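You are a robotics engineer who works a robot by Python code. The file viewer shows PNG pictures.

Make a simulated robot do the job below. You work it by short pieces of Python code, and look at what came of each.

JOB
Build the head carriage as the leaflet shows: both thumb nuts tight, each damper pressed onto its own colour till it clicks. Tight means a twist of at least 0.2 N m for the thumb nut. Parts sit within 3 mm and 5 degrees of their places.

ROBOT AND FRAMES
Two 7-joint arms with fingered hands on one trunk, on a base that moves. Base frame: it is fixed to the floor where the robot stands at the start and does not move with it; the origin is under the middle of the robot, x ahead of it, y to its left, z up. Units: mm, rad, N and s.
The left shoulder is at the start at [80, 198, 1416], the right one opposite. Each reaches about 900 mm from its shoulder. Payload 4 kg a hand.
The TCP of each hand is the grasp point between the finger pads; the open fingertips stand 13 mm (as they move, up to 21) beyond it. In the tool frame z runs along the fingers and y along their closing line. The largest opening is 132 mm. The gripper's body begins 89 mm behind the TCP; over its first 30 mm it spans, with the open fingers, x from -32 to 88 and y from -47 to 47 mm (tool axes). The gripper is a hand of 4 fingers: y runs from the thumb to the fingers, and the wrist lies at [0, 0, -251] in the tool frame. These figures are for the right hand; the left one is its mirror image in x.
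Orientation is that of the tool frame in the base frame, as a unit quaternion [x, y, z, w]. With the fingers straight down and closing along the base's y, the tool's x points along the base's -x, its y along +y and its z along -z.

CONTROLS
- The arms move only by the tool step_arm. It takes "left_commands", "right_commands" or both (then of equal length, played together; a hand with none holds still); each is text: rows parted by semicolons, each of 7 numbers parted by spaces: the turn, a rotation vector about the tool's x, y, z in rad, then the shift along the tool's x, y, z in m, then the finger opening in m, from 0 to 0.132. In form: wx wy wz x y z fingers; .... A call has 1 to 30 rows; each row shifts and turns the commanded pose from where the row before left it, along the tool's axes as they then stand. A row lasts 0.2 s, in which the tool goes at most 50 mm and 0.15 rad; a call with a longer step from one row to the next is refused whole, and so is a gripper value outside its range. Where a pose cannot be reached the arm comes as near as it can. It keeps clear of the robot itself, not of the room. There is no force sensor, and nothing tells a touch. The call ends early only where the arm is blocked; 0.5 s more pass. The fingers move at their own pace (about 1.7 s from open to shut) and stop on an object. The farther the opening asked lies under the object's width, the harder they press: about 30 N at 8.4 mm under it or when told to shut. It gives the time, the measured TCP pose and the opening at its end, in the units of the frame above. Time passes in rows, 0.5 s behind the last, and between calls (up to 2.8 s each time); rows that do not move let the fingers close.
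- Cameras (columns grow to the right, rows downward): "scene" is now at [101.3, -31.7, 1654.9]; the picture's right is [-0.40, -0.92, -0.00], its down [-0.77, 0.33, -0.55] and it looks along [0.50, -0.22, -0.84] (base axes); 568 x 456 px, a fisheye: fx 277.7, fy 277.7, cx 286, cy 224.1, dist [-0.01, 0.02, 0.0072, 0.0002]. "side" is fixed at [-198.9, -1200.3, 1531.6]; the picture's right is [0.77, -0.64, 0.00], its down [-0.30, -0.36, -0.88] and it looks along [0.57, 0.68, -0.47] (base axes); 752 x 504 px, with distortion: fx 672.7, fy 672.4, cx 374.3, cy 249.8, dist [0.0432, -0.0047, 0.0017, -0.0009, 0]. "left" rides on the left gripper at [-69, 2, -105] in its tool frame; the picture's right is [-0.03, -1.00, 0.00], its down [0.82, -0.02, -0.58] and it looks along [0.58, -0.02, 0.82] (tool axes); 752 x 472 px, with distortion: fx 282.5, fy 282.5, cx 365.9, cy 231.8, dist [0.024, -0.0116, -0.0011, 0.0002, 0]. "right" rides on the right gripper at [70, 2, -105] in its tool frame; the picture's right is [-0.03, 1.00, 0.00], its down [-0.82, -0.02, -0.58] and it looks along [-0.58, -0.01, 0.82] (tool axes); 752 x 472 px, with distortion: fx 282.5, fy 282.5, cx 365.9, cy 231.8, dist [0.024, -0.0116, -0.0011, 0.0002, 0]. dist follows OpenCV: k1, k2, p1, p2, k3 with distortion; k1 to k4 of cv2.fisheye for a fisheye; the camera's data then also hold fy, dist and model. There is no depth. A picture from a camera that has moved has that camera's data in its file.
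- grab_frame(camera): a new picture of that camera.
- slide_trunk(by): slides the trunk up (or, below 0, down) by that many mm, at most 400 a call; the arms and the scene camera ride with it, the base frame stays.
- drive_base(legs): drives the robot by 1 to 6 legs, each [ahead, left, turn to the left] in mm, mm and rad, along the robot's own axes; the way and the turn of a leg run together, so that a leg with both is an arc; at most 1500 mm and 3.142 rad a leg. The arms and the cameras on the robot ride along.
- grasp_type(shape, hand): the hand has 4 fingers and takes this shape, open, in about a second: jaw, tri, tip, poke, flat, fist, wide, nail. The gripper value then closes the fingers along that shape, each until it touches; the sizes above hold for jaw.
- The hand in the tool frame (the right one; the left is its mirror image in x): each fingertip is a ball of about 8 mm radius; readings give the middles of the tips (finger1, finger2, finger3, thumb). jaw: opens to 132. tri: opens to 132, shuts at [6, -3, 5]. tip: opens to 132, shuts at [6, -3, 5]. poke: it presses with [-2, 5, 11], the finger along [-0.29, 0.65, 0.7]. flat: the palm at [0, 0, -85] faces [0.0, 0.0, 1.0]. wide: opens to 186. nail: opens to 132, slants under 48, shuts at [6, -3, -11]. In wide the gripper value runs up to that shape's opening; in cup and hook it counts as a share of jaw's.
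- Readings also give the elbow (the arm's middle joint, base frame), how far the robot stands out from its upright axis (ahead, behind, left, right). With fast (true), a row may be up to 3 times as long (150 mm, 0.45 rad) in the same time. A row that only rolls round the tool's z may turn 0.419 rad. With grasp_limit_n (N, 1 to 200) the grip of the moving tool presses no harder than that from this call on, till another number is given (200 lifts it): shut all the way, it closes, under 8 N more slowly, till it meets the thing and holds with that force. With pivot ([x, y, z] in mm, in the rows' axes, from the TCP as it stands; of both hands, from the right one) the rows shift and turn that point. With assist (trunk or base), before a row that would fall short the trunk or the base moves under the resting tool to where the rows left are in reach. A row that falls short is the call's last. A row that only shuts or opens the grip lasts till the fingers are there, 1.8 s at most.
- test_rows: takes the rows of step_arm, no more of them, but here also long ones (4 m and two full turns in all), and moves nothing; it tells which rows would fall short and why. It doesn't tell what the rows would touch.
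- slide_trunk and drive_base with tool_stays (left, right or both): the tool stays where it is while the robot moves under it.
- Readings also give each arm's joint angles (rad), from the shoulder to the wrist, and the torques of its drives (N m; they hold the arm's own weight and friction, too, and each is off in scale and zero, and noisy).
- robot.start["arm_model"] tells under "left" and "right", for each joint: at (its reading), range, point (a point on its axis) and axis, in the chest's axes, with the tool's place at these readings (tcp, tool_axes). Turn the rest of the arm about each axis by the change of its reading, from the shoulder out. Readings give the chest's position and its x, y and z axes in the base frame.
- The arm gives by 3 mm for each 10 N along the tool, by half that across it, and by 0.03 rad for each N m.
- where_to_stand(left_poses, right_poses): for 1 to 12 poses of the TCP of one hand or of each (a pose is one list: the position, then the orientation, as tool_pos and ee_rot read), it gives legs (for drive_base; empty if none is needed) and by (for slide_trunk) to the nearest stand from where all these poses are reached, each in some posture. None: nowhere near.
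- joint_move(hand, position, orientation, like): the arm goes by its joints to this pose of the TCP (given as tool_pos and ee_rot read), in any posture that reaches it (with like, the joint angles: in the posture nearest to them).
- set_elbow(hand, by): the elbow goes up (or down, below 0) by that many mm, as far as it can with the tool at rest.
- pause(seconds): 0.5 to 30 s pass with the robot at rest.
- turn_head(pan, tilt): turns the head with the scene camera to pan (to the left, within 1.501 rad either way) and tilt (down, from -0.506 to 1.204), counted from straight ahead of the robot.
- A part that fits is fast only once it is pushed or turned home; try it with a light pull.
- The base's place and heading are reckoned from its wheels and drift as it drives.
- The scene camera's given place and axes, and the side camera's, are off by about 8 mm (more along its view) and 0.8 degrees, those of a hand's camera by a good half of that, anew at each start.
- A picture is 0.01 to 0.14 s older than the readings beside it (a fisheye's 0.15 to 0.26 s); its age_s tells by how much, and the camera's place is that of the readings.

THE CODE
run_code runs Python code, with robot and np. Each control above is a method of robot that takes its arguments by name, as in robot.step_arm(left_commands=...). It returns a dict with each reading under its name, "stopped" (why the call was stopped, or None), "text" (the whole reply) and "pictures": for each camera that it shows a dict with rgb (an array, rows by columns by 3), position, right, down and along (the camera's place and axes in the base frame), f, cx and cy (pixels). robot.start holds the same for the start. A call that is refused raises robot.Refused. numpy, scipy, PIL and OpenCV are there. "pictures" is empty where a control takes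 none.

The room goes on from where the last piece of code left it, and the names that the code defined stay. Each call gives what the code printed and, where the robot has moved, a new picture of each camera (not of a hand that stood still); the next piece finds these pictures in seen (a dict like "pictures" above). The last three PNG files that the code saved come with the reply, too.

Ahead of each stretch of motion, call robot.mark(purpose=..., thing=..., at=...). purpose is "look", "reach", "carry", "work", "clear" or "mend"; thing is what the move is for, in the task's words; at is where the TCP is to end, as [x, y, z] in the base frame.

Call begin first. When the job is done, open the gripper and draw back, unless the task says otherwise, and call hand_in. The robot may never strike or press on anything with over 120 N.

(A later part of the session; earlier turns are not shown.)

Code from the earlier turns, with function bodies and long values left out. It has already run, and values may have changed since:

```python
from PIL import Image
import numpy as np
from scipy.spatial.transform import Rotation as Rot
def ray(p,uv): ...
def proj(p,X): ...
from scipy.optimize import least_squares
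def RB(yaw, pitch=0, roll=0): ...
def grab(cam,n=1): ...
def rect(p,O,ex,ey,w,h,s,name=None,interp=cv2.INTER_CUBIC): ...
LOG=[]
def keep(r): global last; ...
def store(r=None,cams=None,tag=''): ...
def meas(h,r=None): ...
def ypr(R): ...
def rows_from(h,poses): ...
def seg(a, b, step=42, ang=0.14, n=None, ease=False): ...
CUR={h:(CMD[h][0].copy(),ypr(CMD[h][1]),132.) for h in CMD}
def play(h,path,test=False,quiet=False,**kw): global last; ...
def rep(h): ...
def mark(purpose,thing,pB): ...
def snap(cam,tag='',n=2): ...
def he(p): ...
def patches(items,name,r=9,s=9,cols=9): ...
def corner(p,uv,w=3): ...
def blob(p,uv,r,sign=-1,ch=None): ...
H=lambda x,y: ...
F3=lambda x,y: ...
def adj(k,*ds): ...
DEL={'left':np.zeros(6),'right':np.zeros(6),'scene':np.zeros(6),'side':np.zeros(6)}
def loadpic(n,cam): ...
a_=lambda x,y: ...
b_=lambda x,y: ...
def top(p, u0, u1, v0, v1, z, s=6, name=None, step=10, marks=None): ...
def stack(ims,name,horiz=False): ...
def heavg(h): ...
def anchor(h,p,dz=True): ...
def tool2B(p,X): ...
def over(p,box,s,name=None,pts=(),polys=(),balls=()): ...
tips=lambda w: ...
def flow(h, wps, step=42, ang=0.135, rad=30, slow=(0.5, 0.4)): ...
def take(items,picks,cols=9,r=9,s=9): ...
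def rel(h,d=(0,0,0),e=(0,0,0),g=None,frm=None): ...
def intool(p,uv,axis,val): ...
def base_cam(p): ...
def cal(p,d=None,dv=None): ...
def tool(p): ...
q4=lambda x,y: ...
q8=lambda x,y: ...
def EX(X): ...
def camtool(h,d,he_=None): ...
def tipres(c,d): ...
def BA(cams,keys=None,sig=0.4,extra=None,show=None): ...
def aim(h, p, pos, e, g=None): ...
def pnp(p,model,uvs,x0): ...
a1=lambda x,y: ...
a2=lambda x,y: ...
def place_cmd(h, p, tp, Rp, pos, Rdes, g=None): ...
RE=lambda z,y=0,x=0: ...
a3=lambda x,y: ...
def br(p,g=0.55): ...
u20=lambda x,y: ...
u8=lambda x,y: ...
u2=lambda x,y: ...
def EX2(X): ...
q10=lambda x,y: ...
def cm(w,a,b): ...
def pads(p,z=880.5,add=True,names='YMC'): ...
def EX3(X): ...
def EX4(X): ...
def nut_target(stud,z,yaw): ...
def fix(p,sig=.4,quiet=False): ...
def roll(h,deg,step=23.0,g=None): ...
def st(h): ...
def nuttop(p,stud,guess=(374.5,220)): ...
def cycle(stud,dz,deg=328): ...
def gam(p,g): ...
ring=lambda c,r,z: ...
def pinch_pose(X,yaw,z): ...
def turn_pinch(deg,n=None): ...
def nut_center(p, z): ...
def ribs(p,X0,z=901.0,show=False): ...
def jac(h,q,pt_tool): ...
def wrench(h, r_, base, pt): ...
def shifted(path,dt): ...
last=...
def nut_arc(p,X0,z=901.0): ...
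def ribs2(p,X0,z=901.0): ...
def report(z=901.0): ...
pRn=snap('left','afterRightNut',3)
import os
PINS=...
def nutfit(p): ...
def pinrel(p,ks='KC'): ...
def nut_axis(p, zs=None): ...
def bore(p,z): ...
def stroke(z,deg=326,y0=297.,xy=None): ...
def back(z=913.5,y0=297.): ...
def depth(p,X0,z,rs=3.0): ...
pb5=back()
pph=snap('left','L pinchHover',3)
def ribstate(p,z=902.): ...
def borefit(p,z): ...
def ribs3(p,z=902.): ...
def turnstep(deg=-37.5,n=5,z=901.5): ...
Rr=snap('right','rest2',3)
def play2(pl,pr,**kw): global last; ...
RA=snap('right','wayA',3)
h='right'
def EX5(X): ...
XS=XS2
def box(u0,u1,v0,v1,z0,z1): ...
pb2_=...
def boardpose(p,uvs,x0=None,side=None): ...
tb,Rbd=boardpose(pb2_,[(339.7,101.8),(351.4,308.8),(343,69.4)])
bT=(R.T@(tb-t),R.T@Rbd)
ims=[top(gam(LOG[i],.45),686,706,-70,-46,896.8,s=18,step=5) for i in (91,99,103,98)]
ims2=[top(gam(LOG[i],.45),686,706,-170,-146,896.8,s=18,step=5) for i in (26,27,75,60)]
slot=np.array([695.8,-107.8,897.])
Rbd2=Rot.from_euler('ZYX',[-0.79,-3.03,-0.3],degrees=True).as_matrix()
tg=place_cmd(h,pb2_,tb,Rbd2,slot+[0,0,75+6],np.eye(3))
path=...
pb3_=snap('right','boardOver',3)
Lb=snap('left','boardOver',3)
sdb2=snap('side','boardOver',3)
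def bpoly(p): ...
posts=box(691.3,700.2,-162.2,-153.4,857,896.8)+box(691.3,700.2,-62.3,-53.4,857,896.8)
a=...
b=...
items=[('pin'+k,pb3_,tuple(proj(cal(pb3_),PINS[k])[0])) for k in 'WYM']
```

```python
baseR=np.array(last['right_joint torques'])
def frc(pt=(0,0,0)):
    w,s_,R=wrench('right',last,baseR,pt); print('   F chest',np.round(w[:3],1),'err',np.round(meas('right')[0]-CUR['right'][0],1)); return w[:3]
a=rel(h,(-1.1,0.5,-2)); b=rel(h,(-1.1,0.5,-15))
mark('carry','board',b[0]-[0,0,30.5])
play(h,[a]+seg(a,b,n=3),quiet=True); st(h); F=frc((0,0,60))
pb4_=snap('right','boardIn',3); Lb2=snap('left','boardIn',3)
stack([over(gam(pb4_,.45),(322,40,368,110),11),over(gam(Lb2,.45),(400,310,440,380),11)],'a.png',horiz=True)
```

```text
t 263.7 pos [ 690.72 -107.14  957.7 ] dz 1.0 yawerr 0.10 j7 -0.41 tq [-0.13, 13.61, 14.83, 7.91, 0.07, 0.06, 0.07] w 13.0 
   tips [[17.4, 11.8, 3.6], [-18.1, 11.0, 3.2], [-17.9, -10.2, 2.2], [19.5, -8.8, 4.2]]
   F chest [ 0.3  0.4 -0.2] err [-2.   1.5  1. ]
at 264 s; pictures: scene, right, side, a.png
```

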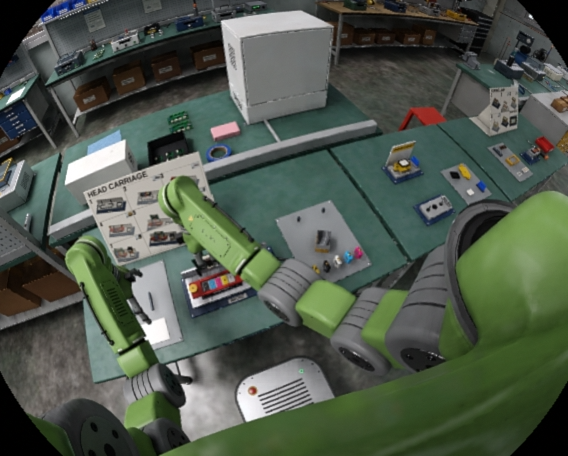

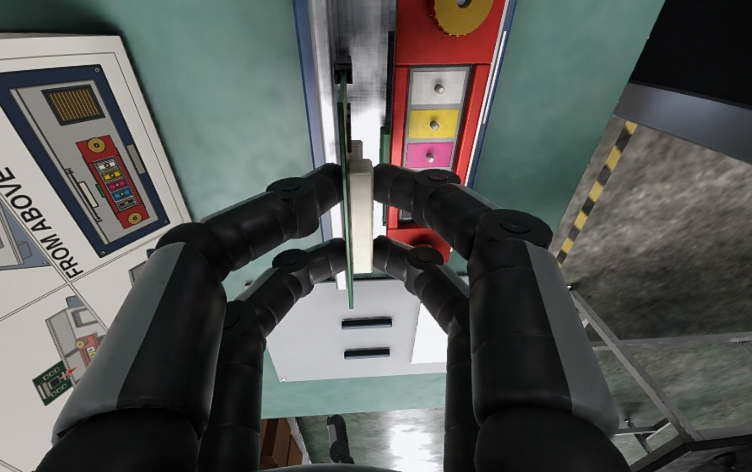

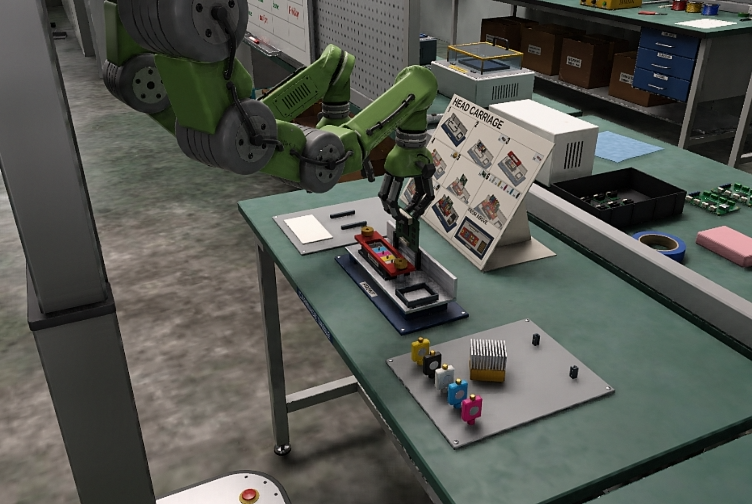

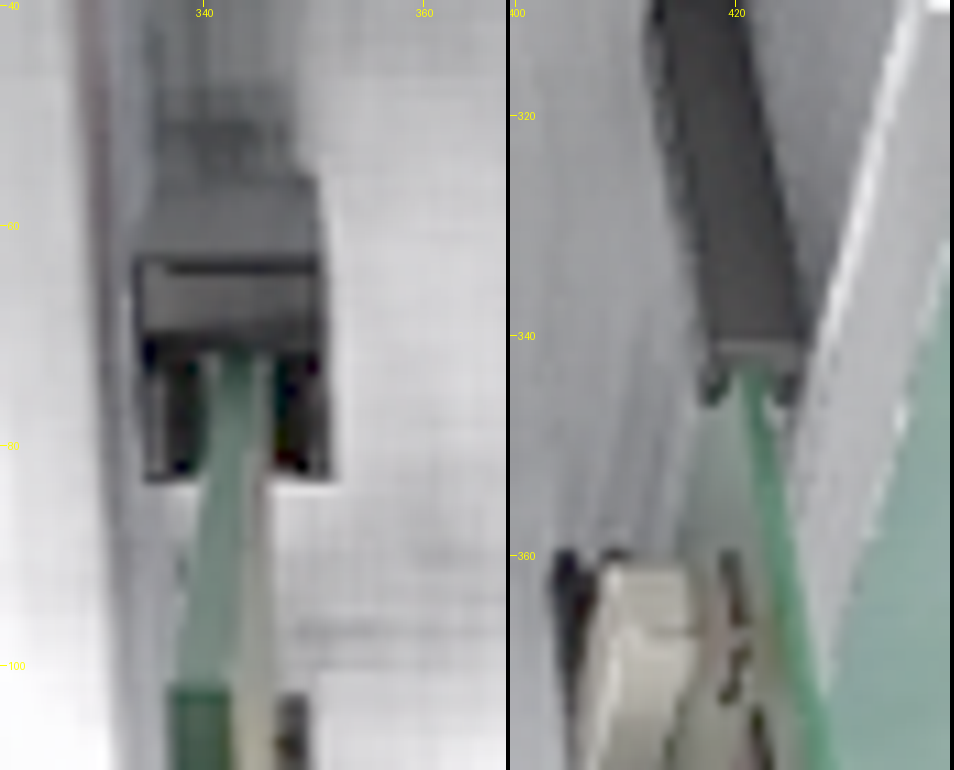

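```python
play(h,seg(CUR[h],rel(h,(0,0,-28)),n=5,ease=True),quiet=True); st(h); F=frc((0,0,60))
if abs(F[2])<8:
    play(h,seg(CUR[h],rel(h,(0,0,-7)),n=2),quiet=True); st(h); F=frc((0,0,60))
pb5_=snap('right','boardDown',3); Lb3=snap('left','boardDown',3)
print(np.round(bpoly(pb5_)[0],1))
tgt=box(694.9,696.7,-157.8,-57.8,857.2,932.2)
stack([over(gam(pb5_,.6),(300,30,420,320),3,polys=tgt),over(gam(Lb3,.6),(380,290,460,420),7,polys=tgt)],'a.png',horiz=True)
```

```text
t 265.1 pos [ 692.38 -107.94  929.8 ] dz 1.1 yawerr -0.06 j7 -0.337 tq [0.41, 12.83, 13.81, 7.77, -0.06, -0.04, 0.06] w 13.0 
   tips [[17.4, 11.8, 3.6], [-18.1, 11.0, 3.2], [-17.9, -10.2, 2.2], [19.5, -8.8, 4.2]]
   F chest [ 0.5 -0.  -1.5] err [-0.4  0.7  1.1]
t 265.8 pos [ 691.72 -107.39  926.9 ] dz 5.2 yawerr -0.07 j7 -0.326 tq [0.37, 10.6, 10.55, 5.13, 0.04, -0.19, 0.08] w 13.1 
   tips [[17.4, 11.8, 3.6], [-18.1, 11.0, 3.2], [-17.9, -10.2, 2.2], [19.5, -8.8, 4.2]]
   F chest [ 1.1  0.9 -9.8] err [-1.   1.3  5.2]
[[ 694.9 -158.3  857.4]
 [ 695.1  -58.3  857. ]
 [ 695.   -58.   932. ]
 [ 694.7 -158.   932.4]]
at 266 s; pictures: scene, right, side, a.png
```

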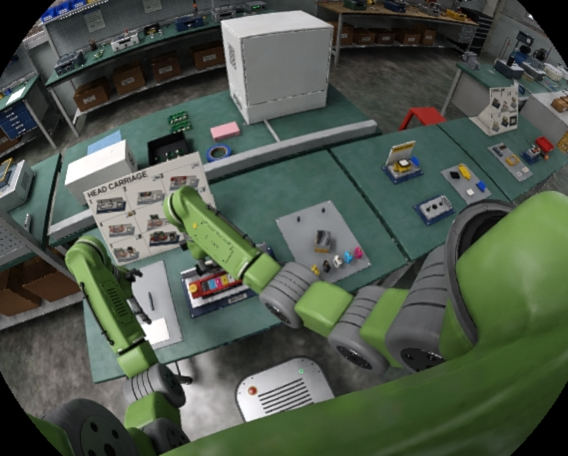

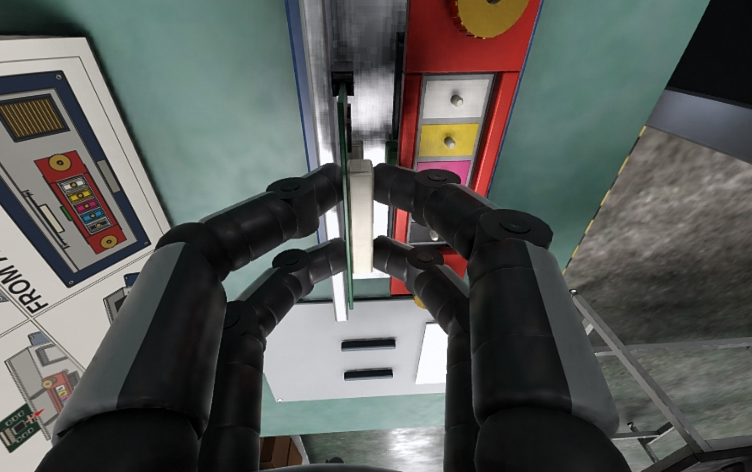

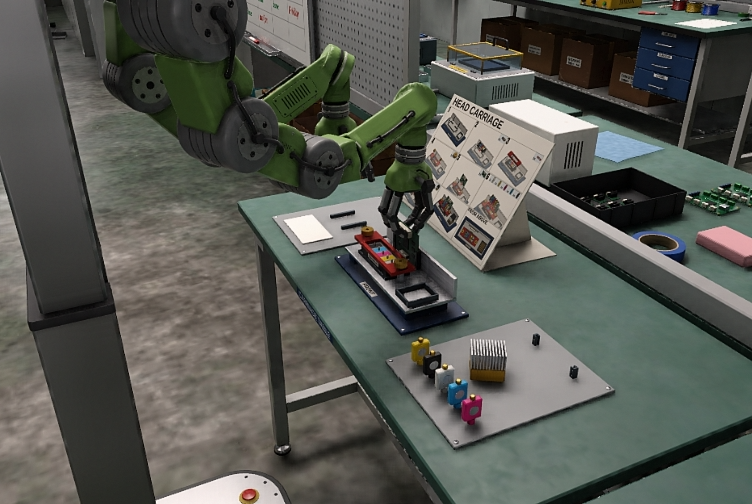

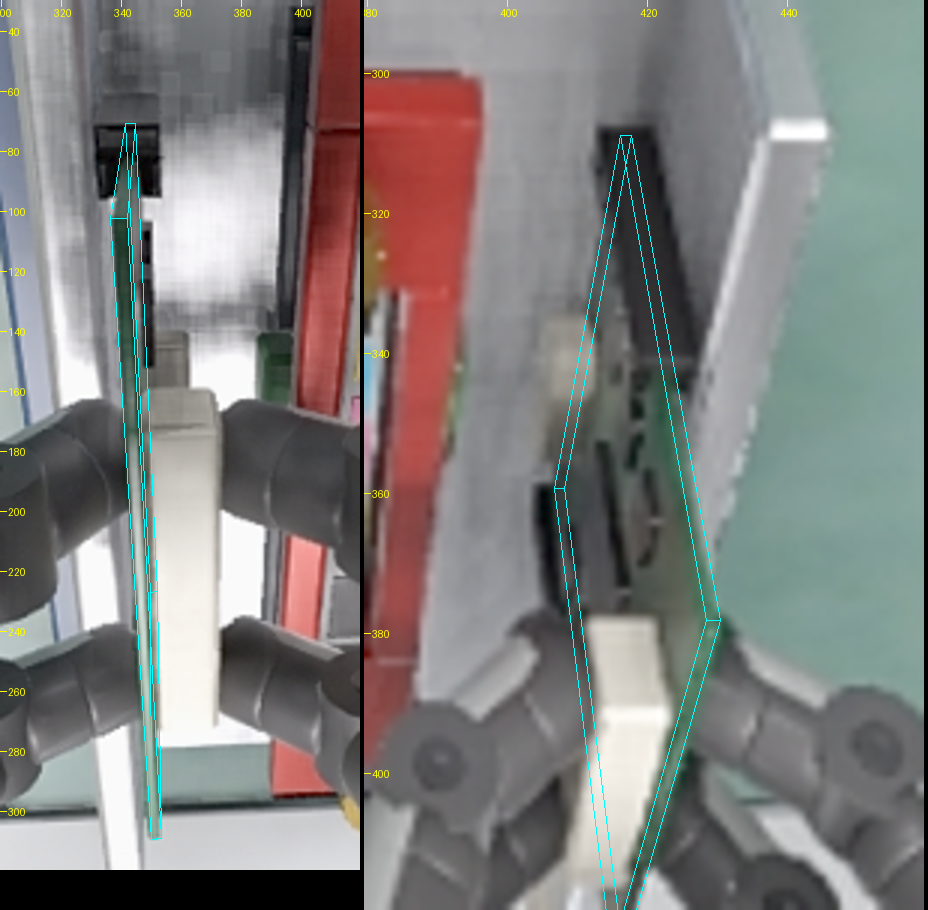

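```python
DM={k:XS['n'+k].copy() for k in 'YKWCM'}
def dpoly(c,L=14,Wd=6,z0=835,z1=869,yaw=0):
    R=Rot.from_euler('z',yaw,degrees=True).as_matrix()
    return [[list(R@np.array(x)+[c[0],c[1],0]) for x in poly] for poly in box(-L,L,-Wd,Wd,z0,z1)]
pol=sum([dpoly(DM[k]) for k in DM],[])
a=over(gam(RA,.7),(275,120,460,290),5,polys=pol); b=over(gam(pb2_,.7),(560,0,752,280),4,polys=pol)
stack([a,b],'a.png',horiz=True)
a=over(gam(sdb2,.7),(400,330,495,432),9,polys=pol); b=over(gam(pRn,.7),(615,185,752,265),7,polys=pol)
stack([a,b],'b.png',horiz=True)
```

```text
at 266 s; pictures: a.png, b.png
```

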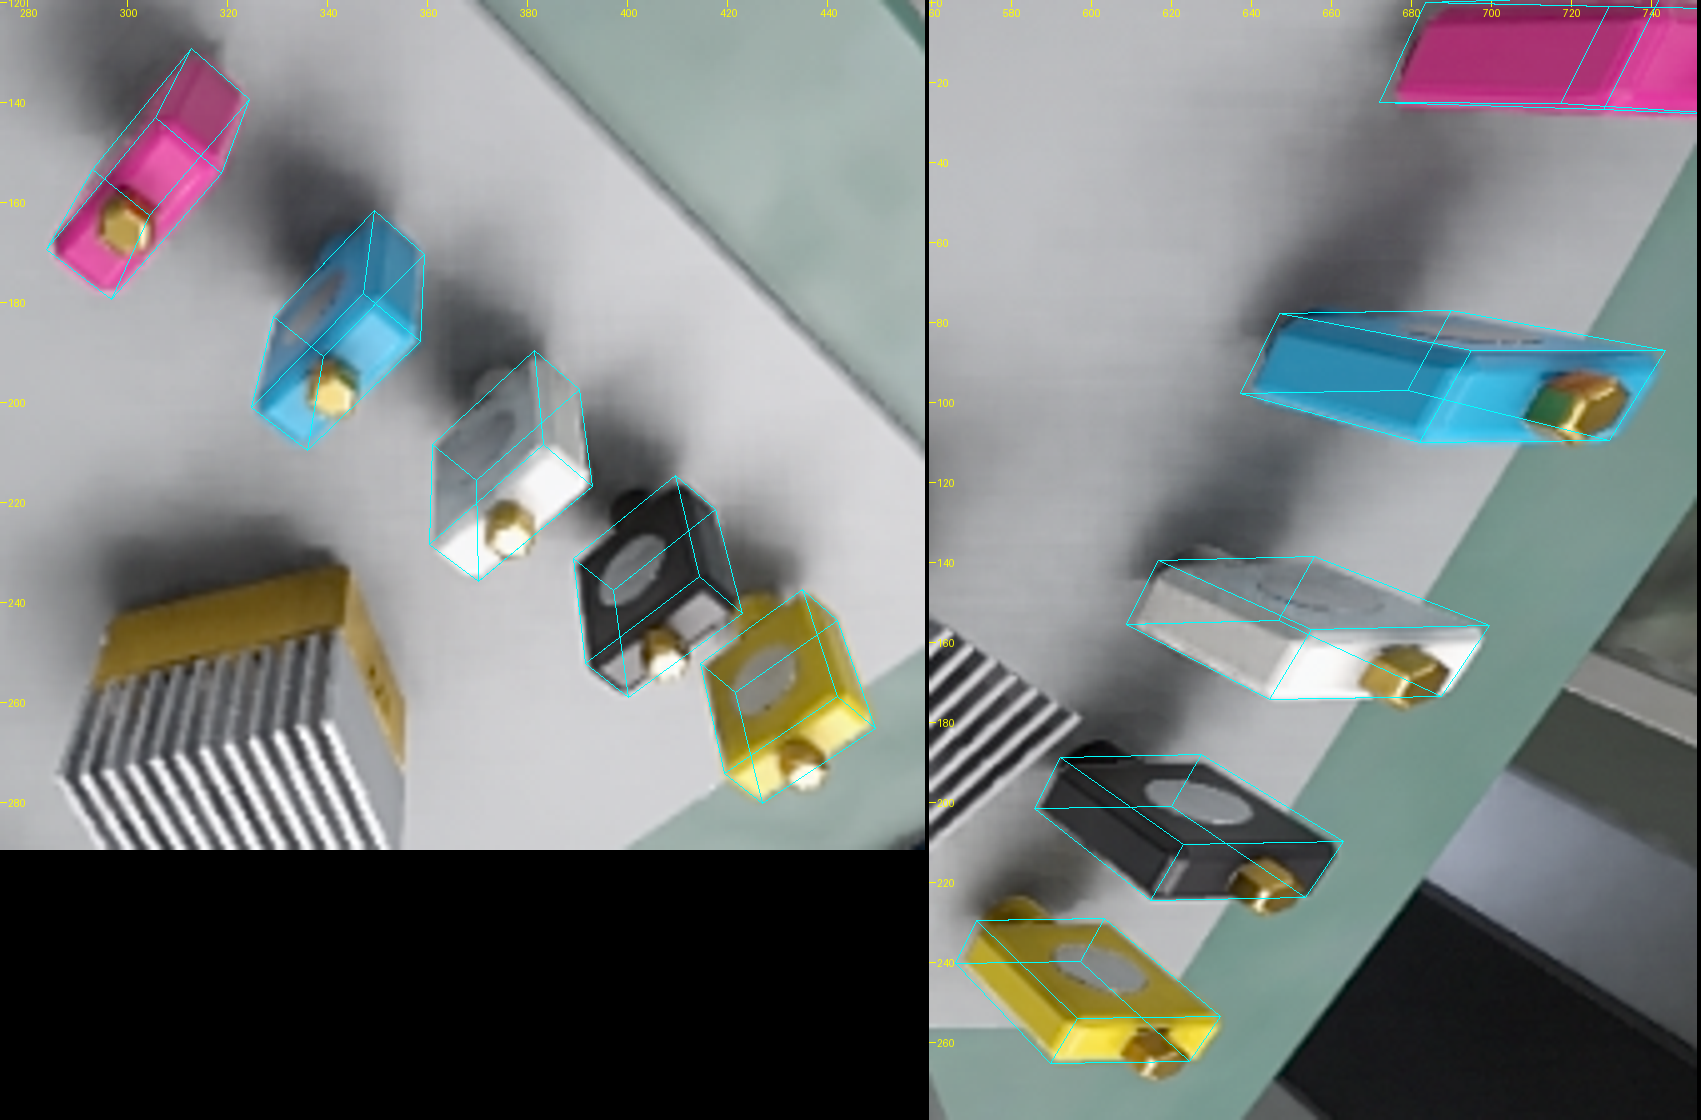

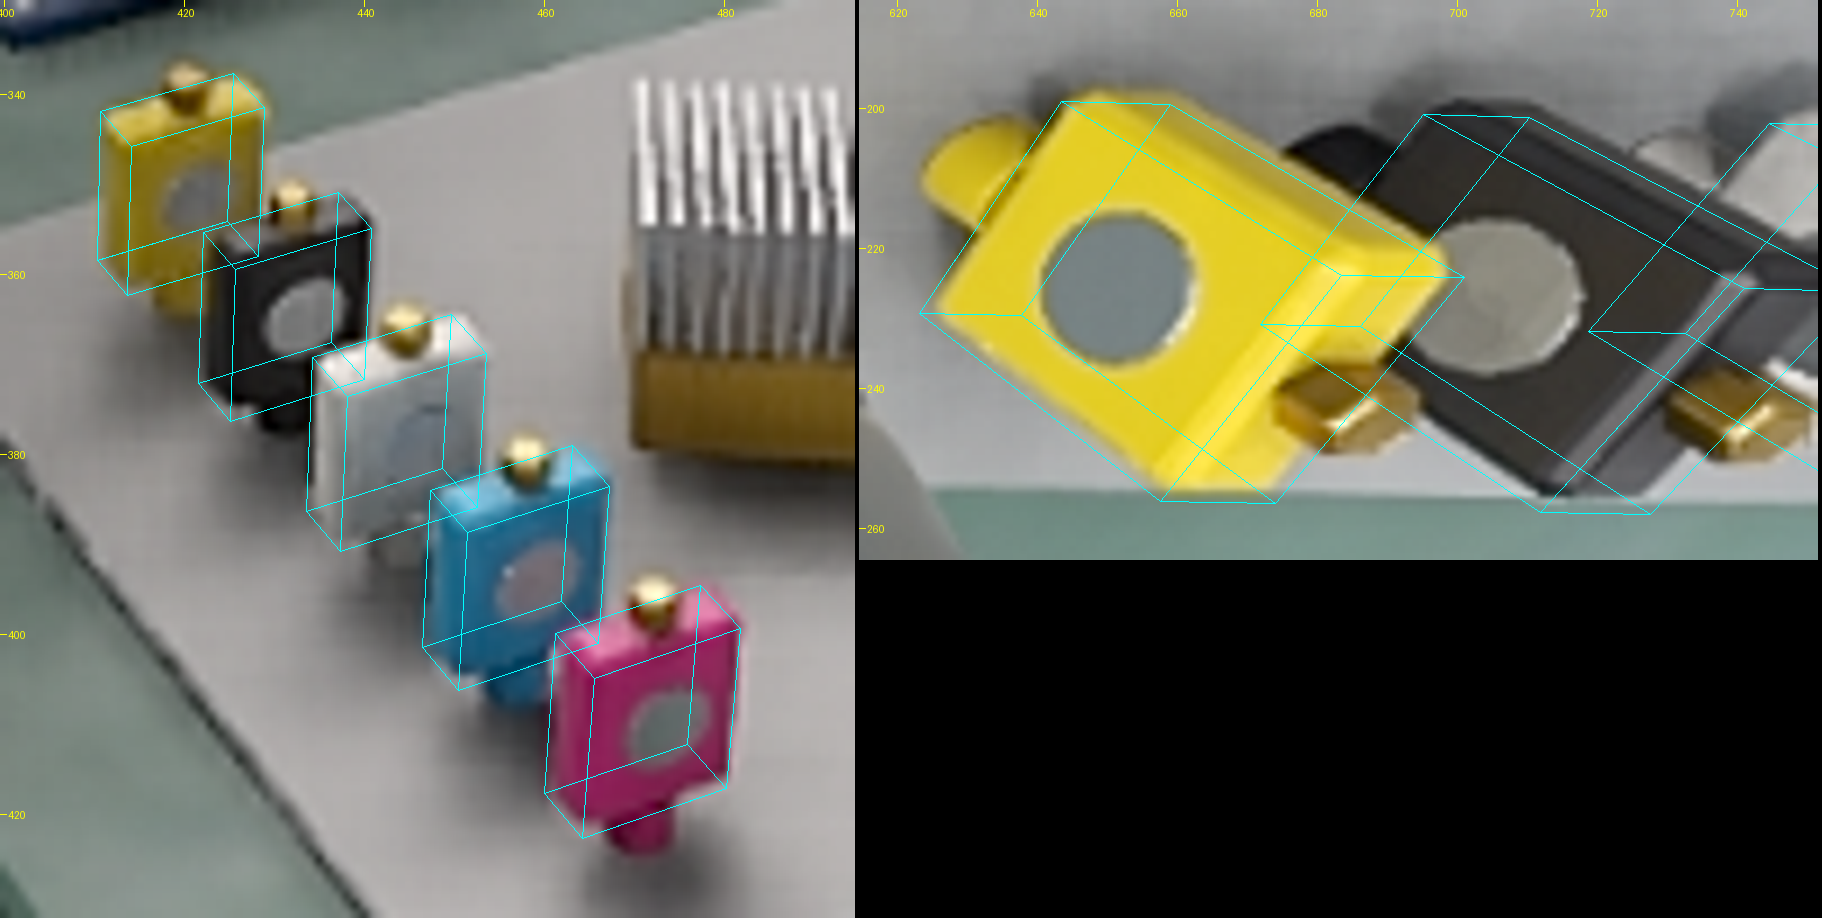

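```python
ims=[over(gam(q,.5),(130,130,630,300),3) for q in (pb2_,pph,pb5)]
stack(ims,'a.png')
```

```text
at 266 s; pictures: a.png
```

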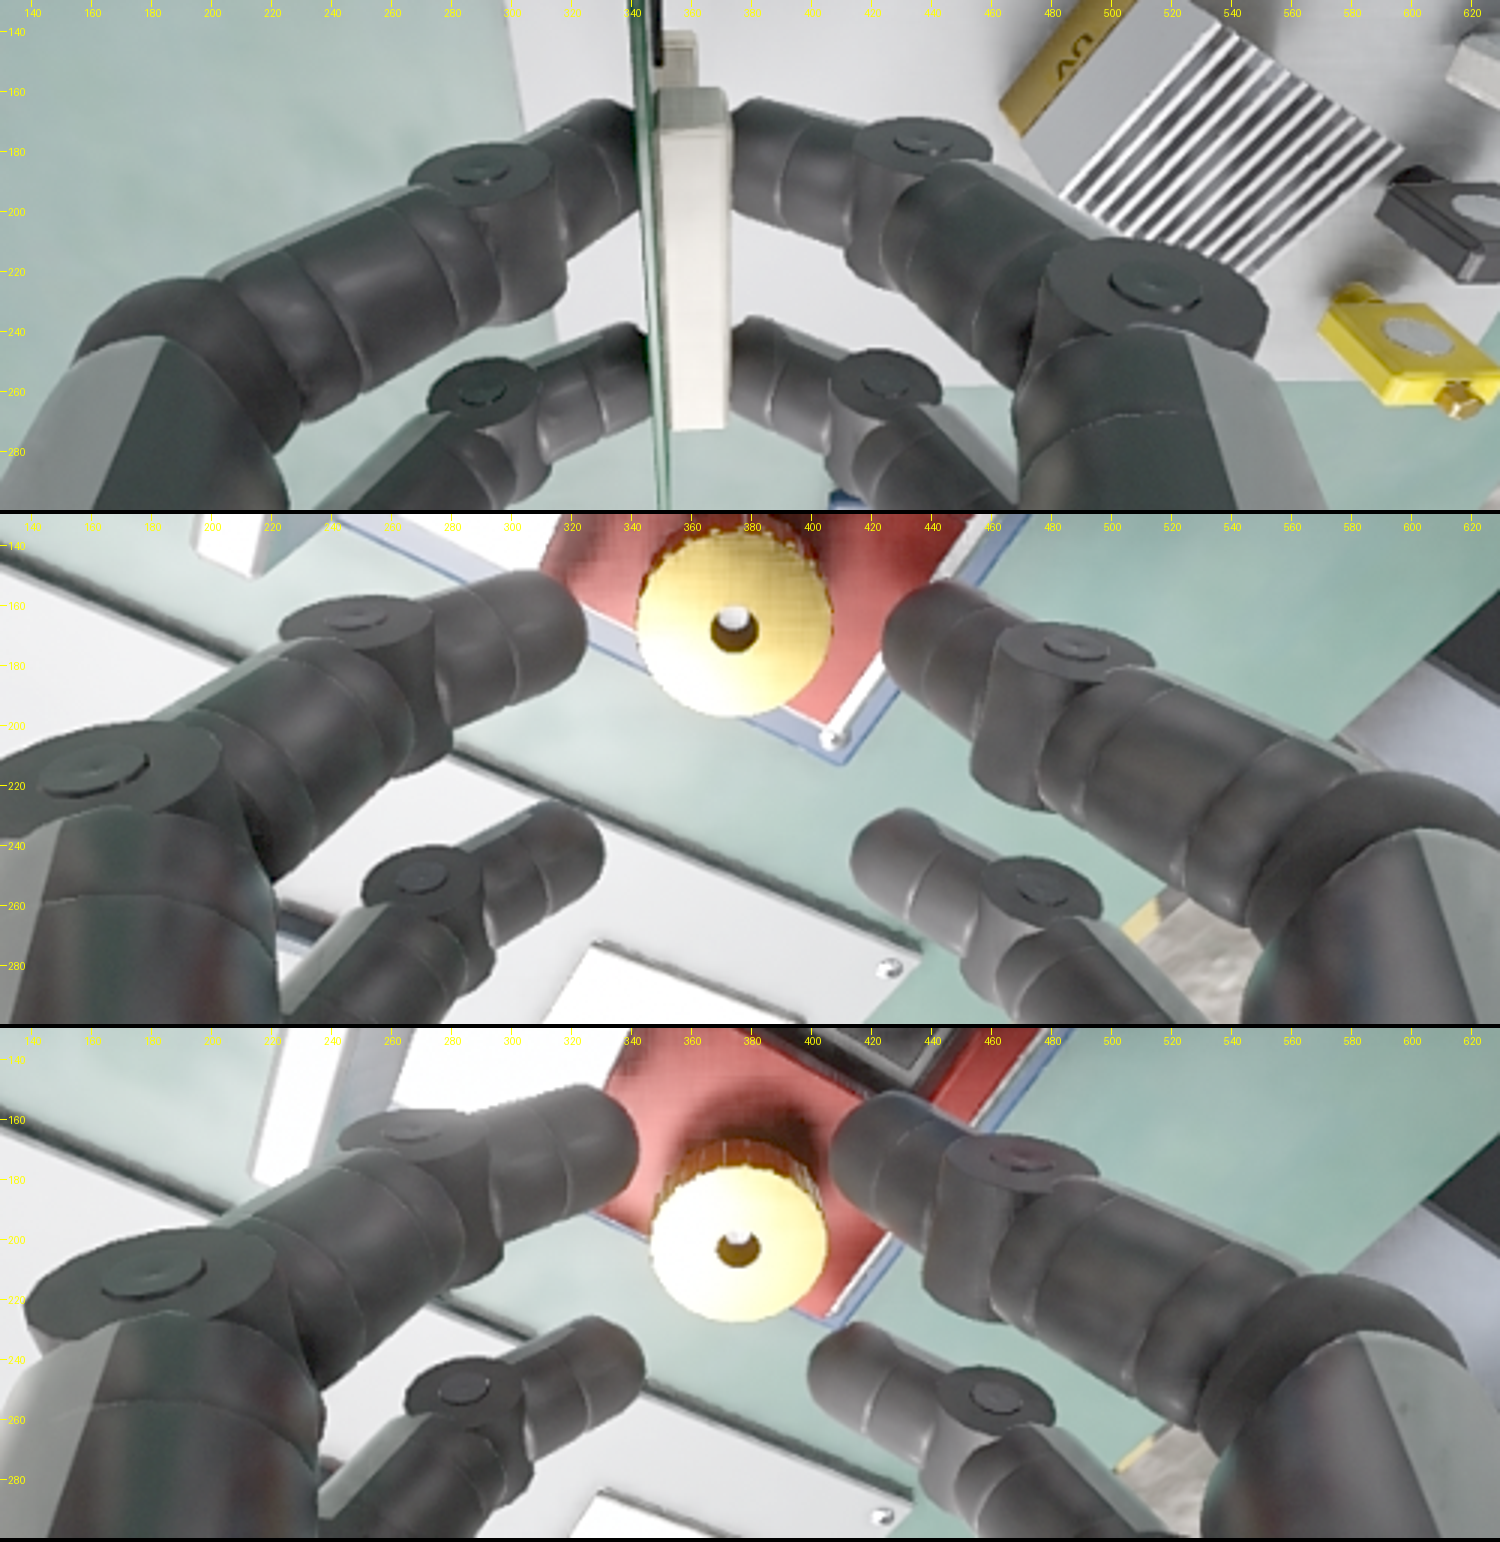

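```python
def ct(hh,uv,x):
    c=camtool(hh,DEL[hh]); o,d=ray(c,uv); return np.round(o+d*(x-o[0])/d[0],1)
for hl in (8,9,10):
    print('half',hl)
    print(' w13',[ct('right',uv,18+hl) for uv in ((289.7,187.5),(437,177.5))],[ct('right',uv,-18+hl) for uv in ((290,260),(424,256))],'mid',ct('right',(514,226),18+hl+2))
    print(' w38',[ct('left',uv,-18-hl) for uv in ((248,164),(488,173.5))],[ct('left',uv,18-hl) for uv in ((270,251),(476,254))],'mid',ct('left',(161,214),-18-hl-2))
    print(' w24',[ct('left',uv,-18-hl) for uv in ((268,164),(469,173))],[ct('left',uv,18-hl) for uv in ((284,250),(462,253))],'mid',ct('left',(180,211),-18-hl-2))
print(ct('right',(266,188),27),ct('right',(313.5,187),27),ct('right',(477,226),29),ct('right',(552,228),29))
```

```text
half 8
 w13 [array([ 26. , -20.8, -15.3]), array([26. , 29.8, -9.7])] [array([-10. , -28.1, -11.2]), array([-10. ,  28.8,  -9.9])] mid [ 28.   42.  -43.1]
 w38 [array([-26. ,  43.2,  -8.8]), array([-26. , -36.1, -12.3])] [array([ 10. ,  41.7, -10.4]), array([ 10. , -41.9, -10. ])] mid [-28.   50.5 -43.9]
 w24 [array([-26. ,  36.7,  -8.3]), array([-26. , -29.9, -12.2])] [array([10. , 36.3, -9.6]), array([ 10. , -36.3,  -9.5])] mid [-28.   47.  -42.4]
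half 9
 w13 [array([ 27. , -20.2, -17.4]), array([ 27. ,  29.3, -11.9])] [array([ -9. , -27.7, -12.3]), array([ -9. ,  28.5, -11.1])] mid [ 29.   41.1 -44.5]
 w38 [array([-27. ,  42.2, -11.2]), array([-27. , -35. , -14.6])] [array([  9. ,  41.2, -11.6]), array([  9. , -41.3, -11.2])] mid [-29.   49.2 -45.5]
 w24 [array([-27. ,  35.9, -10.8]), array([-27. , -29. , -14.5])] [array([  9. ,  35.9, -10.9]), array([  9. , -35.8, -10.7])] mid [-29.   45.8 -44.1]
half 10
 w13 [array([ 28. , -19.6, -19.4]), array([ 28. ,  28.7, -14. ])] [array([ -8. , -27.3, -13.5]), array([ -8. ,  28.2, -12.2])] mid [ 30.   40.2 -45.9]
 w38 [array([-28. ,  41.1, -13.6]), array([-28. , -33.9, -16.9])] [array([  8. ,  40.7, -12.9]), array([  8. , -40.6, -12.4])] mid [-30.   47.9 -47. ]
 w24 [array([-28. ,  35. , -13.2]), array([-28. , -28. , -16.8])] [array([  8. ,  35.4, -12.1]), array([  8. , -35.2, -11.9])] mid [-30.   44.6 -45.7]
[ 27.  -28.  -17.4] [ 27.  -12.4 -17.3] [ 29.   32.3 -44.2] [ 29.   49.6 -45.6]
at 266 s; pictures: none, as the robot has not moved
```

```python
a=over(gam(RA,.6),(278,222,366,314),9); b=over(gam(pb2_,.6),(455,105,605,232),7)
stack([a,b],'a.png',horiz=True)
a=over(gam(Rr,.6),(438,308,502,382),10); b=over(gam(sdb2,.6),(462,332,514,388),13)
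stack([a,b],'b.png',horiz=True)
```

```text
at 266 s; pictures: a.png, b.png
```

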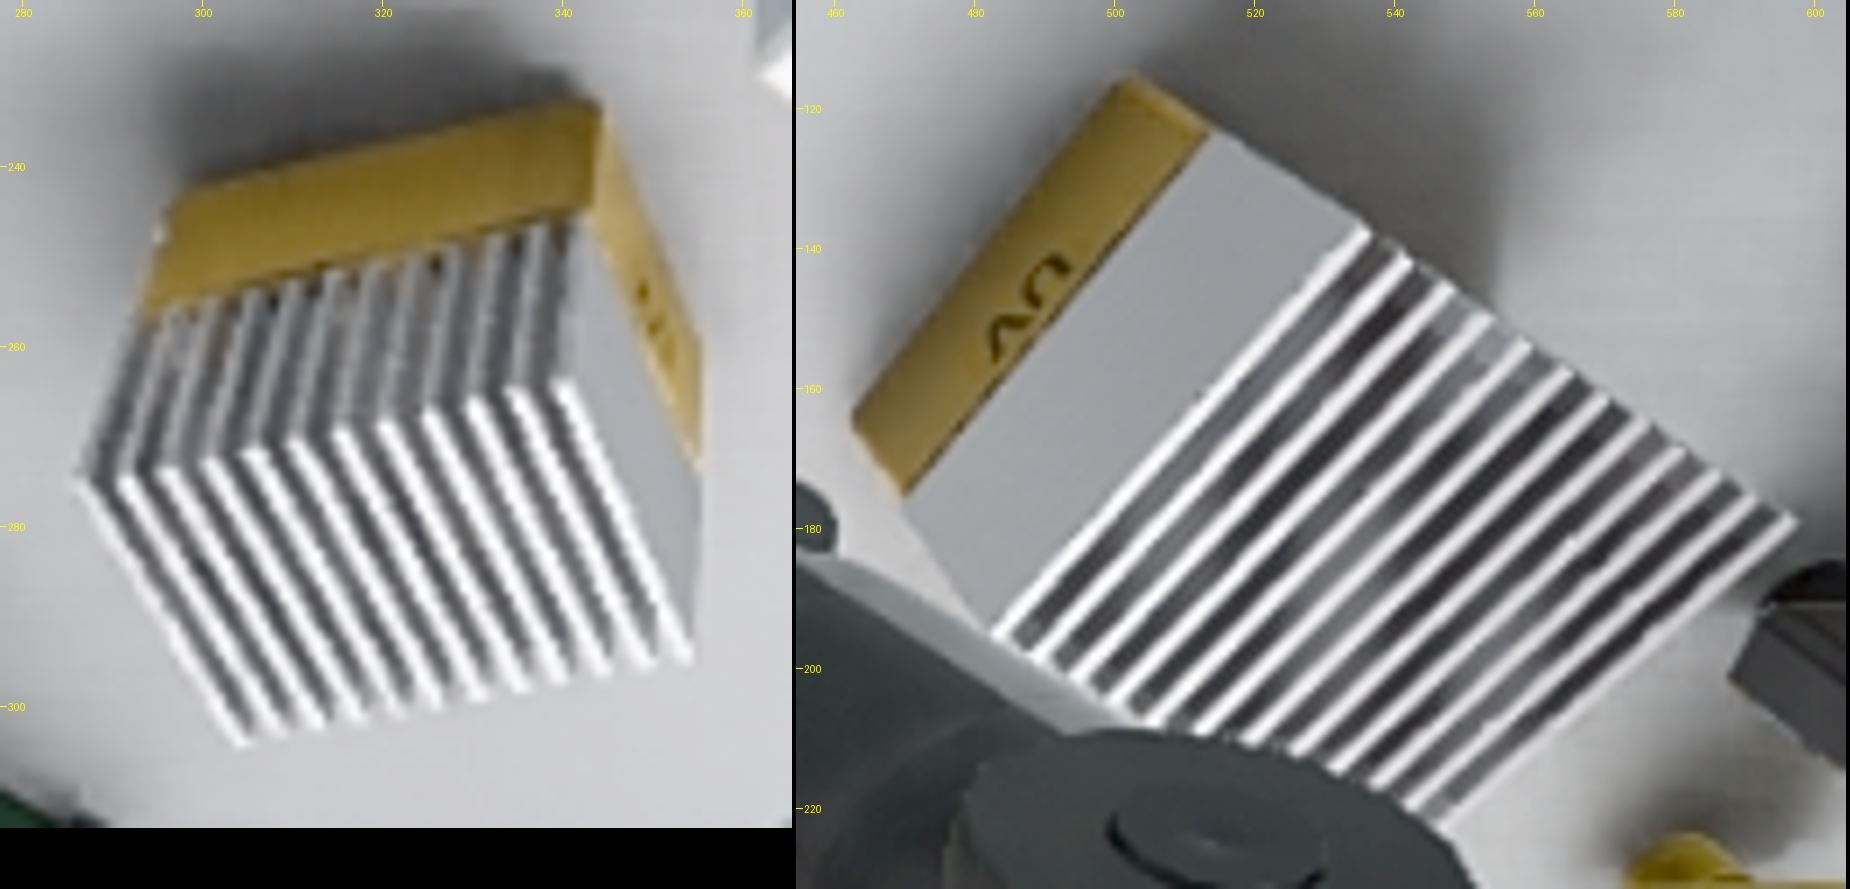

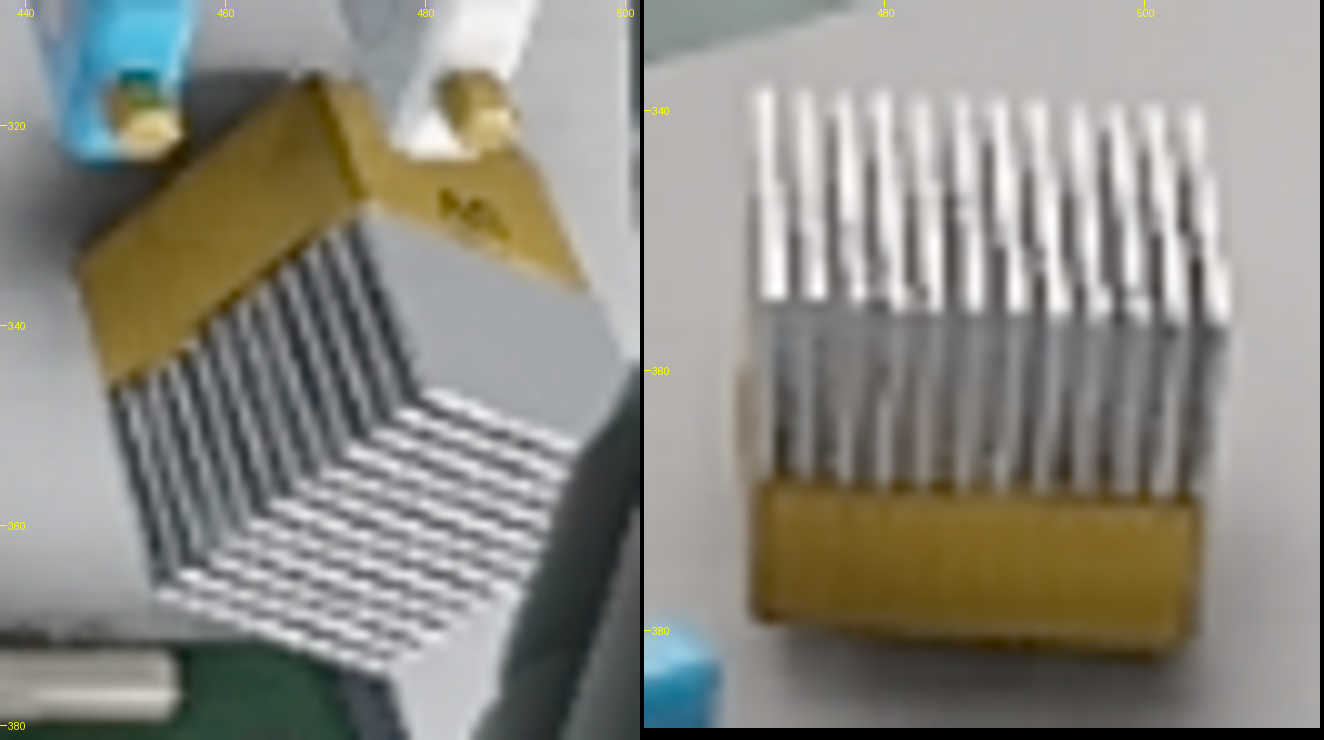

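```python
ob=[(RA,(-1,-1,'f'),(341,263.7)),(RA,(-1,1,'f'),(354.5,295)),(RA,(1,-1,'f'),(285.7,274.5)),(RA,(1,1,'f'),(304,304.7)),
(pb2_,(1,-1,'f'),(535.7,136.3)),(pb2_,(1,1,'f'),(482,195)),(pb2_,(-1,-1,'f'),(597.8,179)),
(Rr,(-1,-1,'f'),(480,346)),(Rr,(1,-1,'f'),(452.7,366.7)),(Rr,(1,1,'f'),(475,374.7)),
(RA,(-1,-1,'b'),(344,232.3)),(RA,(-1,-1,'t'),(343.2,245.3)),(RA,(1,-1,'b'),(297,243)),(RA,(1,-1,'t'),(293,257)),
(pb2_,(1,-1,'b'),(502,115)),(pb2_,(1,-1,'t'),(513.5,123)),(pb2_,(1,1,'b'),(462,164)),(pb2_,(1,1,'t'),(470,175.5))]
def lpt(x,k):
    R=Rot.from_euler('z',x[2],degrees=True).as_matrix(); L,W,z=(x[3],x[4],x[5]) if k[2]=='f' else (x[6],x[7],x[8] if k[2]=='t' else x[9])
    return R@np.array([k[0]*L/2,k[1]*W/2,z])+[x[0],x[1],0]
r=least_squares(lambda x:np.concatenate([proj(cal(p),lpt(x,k))[0]-uv for p,k,uv in ob]),[665,-465,-30,54,42,880,56,44,848,825]); LX=r.x; print(LX,np.std(r.fun)); print([lpt(LX,(a,b,'f')).round(1).tolist() for a in(-1,1) for b in(-1,1)])
def finger_caps(yn,yf):
    # right hand: near pair x=+18 (thumb on -y), far pair x=-18; returns capsules (a,b,r,name) in the tool frame
    out=[]
    for x,y,nm in ((18,yn,'near'),(-18,yf,'far')):
        for s in (1,-1):
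            thumb=(x>0 and s<0); ky=y+np.interp(y,[4,10.5,20,27.5,74],[19.5,18,15.8,13.8,3])-(4.5 if thumb else 0); my=np.interp(y,[4,10.5,20,27.5,74],[39,41,45.8,49.2,68])+(8 if thumb else 0)
            T=np.array([x,s*y,4.5 if y>8 else 3.]); K=np.array([x,s*ky,-11.5]); M=np.array([x,s*my,-45.]); B=np.array([x,s*35,-95.])
            out+=[(T,K,8.2,nm+str(s)+'dist'),(K,M,9.5,nm+str(s)+'mid'),(M,B,12,nm+str(s)+'prox')]
    return out
def boxdist(Pn,c,half,yaw=0):
    q=(Pn-np.array(c))@Rot.from_euler('z',yaw,degrees=True).as_matrix(); d=np.abs(q)-np.array(half); return np.linalg.norm(np.maximum(d,0),axis=1)+np.minimum(d.max(1),0)
def clear(t,R,yn,yf,obst,n=3):
    res=[]
    caps=finger_caps(yn,yf)
    body=np.array([[x,y,z] for x in(-32,88) for y in(-47,-20,0,20,47) for z in(-89,-104,-119)],float)
    for nm,(c,half,yaw) in obst.items():
        for a,b,rad,cn in caps:
            Pn=(a+(b-a)*np.linspace(0,1,15)[:,None])@R.T+t; res.append((round(float(boxdist(Pn,c,half,yaw).min()-rad),1),nm,cn))
        res.append((round(float(boxdist(body@R.T+t,c,half,yaw).min()),1),nm,'body'))
    return sorted(res)[:n]
def dobst(nm,u,v,z0): return {nm:([u,v,z0+27],[14,6,17],0),nm+'nip':([u,v,z0+47.7],[3.8,3.8,3.8],0)}
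fixed={'lamp':([LX[0],LX[1],(825+LX[5])/2],[LX[6]/2,LX[7]/2,(LX[5]-825)/2],LX[2]),'board':([695.8,-107.8,894.7],[1,50,37.5],0),'conn':([690,-107.8,924],[4.7,26,7],0),'wall':([704,-145,877],[3,150,20],0),'nutL':([641.5,-29.7,894],[13,13,7],0),'nutR':([641.5,-186,894],[13,13,7],0)}
gpt=np.array([18,0,4.5])
def gpose(G,e): R=RB(*e); return np.array(G,float)-R@gpt,R
order='KCMYW'
for e in ((90,0,36),(90,0,40),(90,4,40),(90,0,43)):
    print(e)
    for i,k in enumerate(order):
        ob_=dict(fixed)
        for j in order[i+1:]: ob_.update(dobst(j,DM[j][0],DM[j][1],825.2))
        for j in order[:i]: ob_.update(dobst(j+'seat',641.5,PINS[j][1],879.3))
        t,R=gpose([DM[k][0],DM[k][1],863.5],e); t2,_=gpose([641.5,PINS[k][1],879.3+38.3],e)
        print(' ',k,'pick open',clear(t,R,27,27,ob_,1),'shut',clear(t,R,18.5,4,ob_,1),'seat',clear(t2,R,18.5,4,ob_,2),'open',clear(t2,R,24.5,24.5,ob_,2))
```

```text
[ 656.61 -469.39  -30.64   55.31   43.73  877.85   54.84   42.43  849.28  827.53] 0.5196036505744946
[[621.7, -474.1, 877.8], [644.0, -436.5, 877.8], [669.3, -502.3, 877.8], [691.6, -464.7, 877.8]]
(90, 0, 36)
  K pick open [(7.9, 'lamp', 'near-1mid')] shut [(4.3, 'Ynip', 'far-1dist')] seat [(0.7, 'conn', 'near-1mid'), (6.2, 'conn', 'near-1dist')] open [(-2.4, 'conn', 'near-1mid'), (2.1, 'conn', 'near-1dist')]
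  C pick open [(12.5, 'W', 'far1dist')] shut [(3.9, 'Wnip', 'far-1dist')] seat [(0.7, 'conn', 'near-1mid'), (2.0, 'Kseatnip', 'far-1dist')] open [(-2.5, 'conn', 'near-1mid'), (1.0, 'conn', 'near-1dist')]
  M pick open [(40.9, 'W', 'far1dist')] shut [(40.4, 'W', 'far-1dist')] seat [(0.7, 'conn', 'near-1mid'), (2.0, 'Cseatnip', 'far-1dist')] open [(-2.5, 'conn', 'near-1mid'), (1.0, 'conn', 'near-1dist')]
  Y pick open [(19.9, 'lamp', 'near-1prox')] shut [(22.0, 'lamp', 'near-1prox')] seat [(2.0, 'Mseatnip', 'far-1dist'), (2.0, 'Mseatnip', 'far1dist')] open [(-0.3, 'conn', 'near-1mid'), (1.6, 'conn', 'near-1dist')]
  W pick open [(11.1, 'lamp', 'near-1mid')] shut [(15.4, 'lamp', 'near-1mid')] seat [(2.0, 'Yseatnip', 'far-1dist'), (2.0, 'Yseatnip', 'far1dist')] open [(5.4, 'board', 'near-1mid'), (9.3, 'Yseat', 'near-1dist')]
(90, 0, 40)
  K pick open [(6.3, 'lamp', 'near-1mid')] shut [(6.8, 'Ynip', 'far-1dist')] seat [(-0.1, 'conn', 'near-1mid'), (5.9, 'conn', 'near-1dist')] open [(-3.1, 'conn', 'near-1mid'), (1.7, 'conn', 'near-1dist')]
  C pick open [(14.4, 'W', 'far1dist')] shut [(6.4, 'Wnip', 'far-1dist')] seat [(-0.1, 'conn', 'near-1mid'), (3.2, 'Kseatnip', 'far-1dist')] open [(-3.1, 'conn', 'near-1mid'), (1.0, 'conn', 'near-1dist')]
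  M pick open [(43.0, 'W', 'far-1dist')] shut [(42.5, 'Wnip', 'far-1dist')] seat [(-0.1, 'conn', 'near-1mid'), (3.2, 'Cseatnip', 'far-1dist')] open [(-3.1, 'conn', 'near-1mid'), (1.0, 'conn', 'near-1dist')]
  Y pick open [(17.3, 'lamp', 'near-1prox')] shut [(19.5, 'lamp', 'near-1prox')] seat [(3.2, 'Mseatnip', 'far-1dist'), (3.2, 'Mseatnip', 'far1dist')] open [(0.2, 'conn', 'near-1mid'), (1.9, 'conn', 'near-1dist')]
  W pick open [(11.7, 'lamp', 'near-1mid')] shut [(16.1, 'lamp', 'near-1mid')] seat [(3.2, 'Yseatnip', 'far-1dist'), (3.2, 'Yseatnip', 'far1dist')] open [(5.5, 'board', 'near-1mid'), (9.3, 'Yseat', 'near-1dist')]
(90, 4, 40)
  K pick open [(8.7, 'lamp', 'near-1mid')] shut [(6.6, 'Ynip', 'far1dist')] seat [(2.6, 'conn', 'near-1mid'), (6.8, 'conn', 'near-1dist')] open [(-0.6, 'conn', 'near-1mid'), (2.4, 'conn', 'near-1dist')]
  C pick open [(12.9, 'W', 'far1dist')] shut [(6.2, 'Wnip', 'far1dist')] seat [(2.6, 'conn', 'near-1mid'), (3.1, 'Kseatnip', 'far1dist')] open [(-0.6, 'conn', 'near-1mid'), (2.2, 'conn', 'near-1dist')]
  M pick open [(41.4, 'W', 'far1dist')] shut [(42.3, 'Wnip', 'far1dist')] seat [(2.6, 'conn', 'near-1mid'), (3.1, 'Cseatnip', 'far1dist')] open [(-0.6, 'conn', 'near-1mid'), (2.2, 'conn', 'near-1dist')]
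  Y pick open [(20.8, 'lamp', 'near-1prox')] shut [(22.8, 'lamp', 'near-1prox')] seat [(3.1, 'Mseatnip', 'far1dist'), (3.4, 'Mseatnip', 'far-1dist')] open [(2.4, 'conn', 'near-1mid'), (3.7, 'conn', 'near-1dist')]
  W pick open [(13.7, 'lamp', 'near-1mid')] shut [(18.2, 'lamp', 'near-1mid')] seat [(3.1, 'Yseatnip', 'far1dist'), (3.4, 'Yseatnip', 'far-1dist')] open [(8.4, 'Yseat', 'near1dist'), (8.5, 'board', 'near-1mid')]
(90, 0, 43)
  K pick open [(4.9, 'lamp', 'near-1mid')] shut [(7.5, 'Mnip', 'body')] seat [(-0.6, 'conn', 'near-1mid'), (5.5, 'board', 'near-1mid')] open [(-3.6, 'conn', 'near-1mid'), (1.5, 'conn', 'near-1dist')]
  C pick open [(15.9, 'W', 'far1dist')] shut [(8.3, 'Wnip', 'far-1dist')] seat [(-0.6, 'conn', 'near-1mid'), (4.3, 'Kseatnip', 'far-1dist')] open [(-3.6, 'conn', 'near-1mid'), (1.0, 'conn', 'near-1dist')]
  M pick open [(44.6, 'W', 'far1dist')] shut [(44.1, 'Wnip', 'far-1dist')] seat [(-0.6, 'conn', 'near-1mid'), (4.3, 'Cseatnip', 'far-1dist')] open [(-3.6, 'conn', 'near-1mid'), (1.0, 'conn', 'near-1dist')]
  Y pick open [(15.4, 'lamp', 'near-1prox')] shut [(17.5, 'lamp', 'near-1prox')] seat [(3.8, 'conn', 'near-1mid'), (4.3, 'Mseatnip', 'far-1dist')] open [(0.6, 'conn', 'near-1mid'), (2.2, 'conn', 'near-1dist')]
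  W pick open [(12.2, 'lamp', 'near-1mid')] shut [(16.6, 'lamp', 'near-1mid')] seat [(4.3, 'Yseatnip', 'far-1dist'), (4.3, 'Yseatnip', 'far1dist')] open [(5.7, 'board', 'near-1mid'), (9.3, 'Yseat', 'near-1dist')]
at 266 s; pictures: none, as the robot has not moved
```

```python
Rd=Rot.from_euler('y',-6,degrees=True).as_matrix()@RB(90,0,37); eD=ypr(Rd); print(eD,np.abs(RB(*eD)-Rd).max(),Rd)
zg=37.3
for i,k in enumerate(order):
    ob_=dict(fixed)
    for j in order[i+1:]: ob_.update(dobst(j,DM[j][0],DM[j][1],825.2))
    for j in order[:i]: ob_.update(dobst(j+'seat',641.5,PINS[j][1],879.3))
    t,R=gpose([DM[k][0],DM[k][1],825.2+zg],eD); t2,_=gpose([641.5,PINS[k][1],879.3+zg],eD)
    print(' ',k,'pick open',clear(t,R,27,27,ob_,1),'shut',clear(t,R,18.5,4,ob_,1),'seat',clear(t2,R,18.5,4,ob_,2),'open',clear(t2,R,24.5,24.5,ob_,2))
wp=[(CUR[h][0]+[0,0,40],CUR[h][1],30)]
for G_ in ([570.5,-438,862],[641.5,-68,917],[570.5,-558,862],[641.5,-148,917],[570.5,-398,862]): wp.append((gpose(G_,eD)[0],eD,38))
play(h,wp,test=True)
```

```text
[93.62  4.79 37.15] 3.3306690738754696e-16 [[ 0.06 -0.99  0.08]
 [-0.8   0.    0.6 ]
 [-0.6  -0.1  -0.79]]
  K pick open [(12.0, 'lamp', 'near-1mid')] shut [(4.2, 'Ynip', 'far1dist')] seat [(3.8, 'conn', 'near-1mid'), (7.6, 'conn', 'near-1dist')] open [(0.7, 'conn', 'near-1mid'), (3.5, 'conn', 'near-1dist')]
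  C pick open [(11.7, 'W', 'far1dist')] shut [(3.7, 'Wnip', 'far1dist')] seat [(1.2, 'Kseatnip', 'far1dist'), (1.6, 'Kseatnip', 'far-1dist')] open [(0.6, 'conn', 'near-1mid'), (2.7, 'conn', 'near-1dist')]
  M pick open [(40.9, 'W', 'far1dist')] shut [(40.4, 'W', 'far1dist')] seat [(1.2, 'Cseatnip', 'far1dist'), (1.6, 'Cseatnip', 'far-1dist')] open [(0.6, 'conn', 'near-1mid'), (2.7, 'conn', 'near-1dist')]
  Y pick open [(25.3, 'lamp', 'near-1prox')] shut [(27.1, 'lamp', 'near-1prox')] seat [(1.2, 'Mseatnip', 'far1dist'), (1.6, 'Mseatnip', 'far-1dist')] open [(1.9, 'conn', 'near-1mid'), (3.3, 'conn', 'near-1dist')]
  W pick open [(12.5, 'lamp', 'near-1mid')] shut [(17.3, 'lamp', 'near-1mid')] seat [(1.2, 'Yseatnip', 'far1dist'), (1.6, 'Yseatnip', 'far-1dist')] open [(8.6, 'board', 'near-1mid'), (9.2, 'Yseat', 'near-1dist')]
right hand would fall short: row 3, 4, 5, 6 (row 3: joint 5 at its end (1 is at the shoulder); short by 292.0 mm and 0.0 rad; another posture of the arm reaches the last pose; with assist the robot looks for a place from which the rows are in reach)
right fingertips at the last pose, as now bent (base frame): [[436.0, -529.0, 863.0], [442.0, -501.0, 885.0], [462.0, -507.0, 888.0], [457.0, -534.0, 864.0]]
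at 266 s; pictures: scene, side
```

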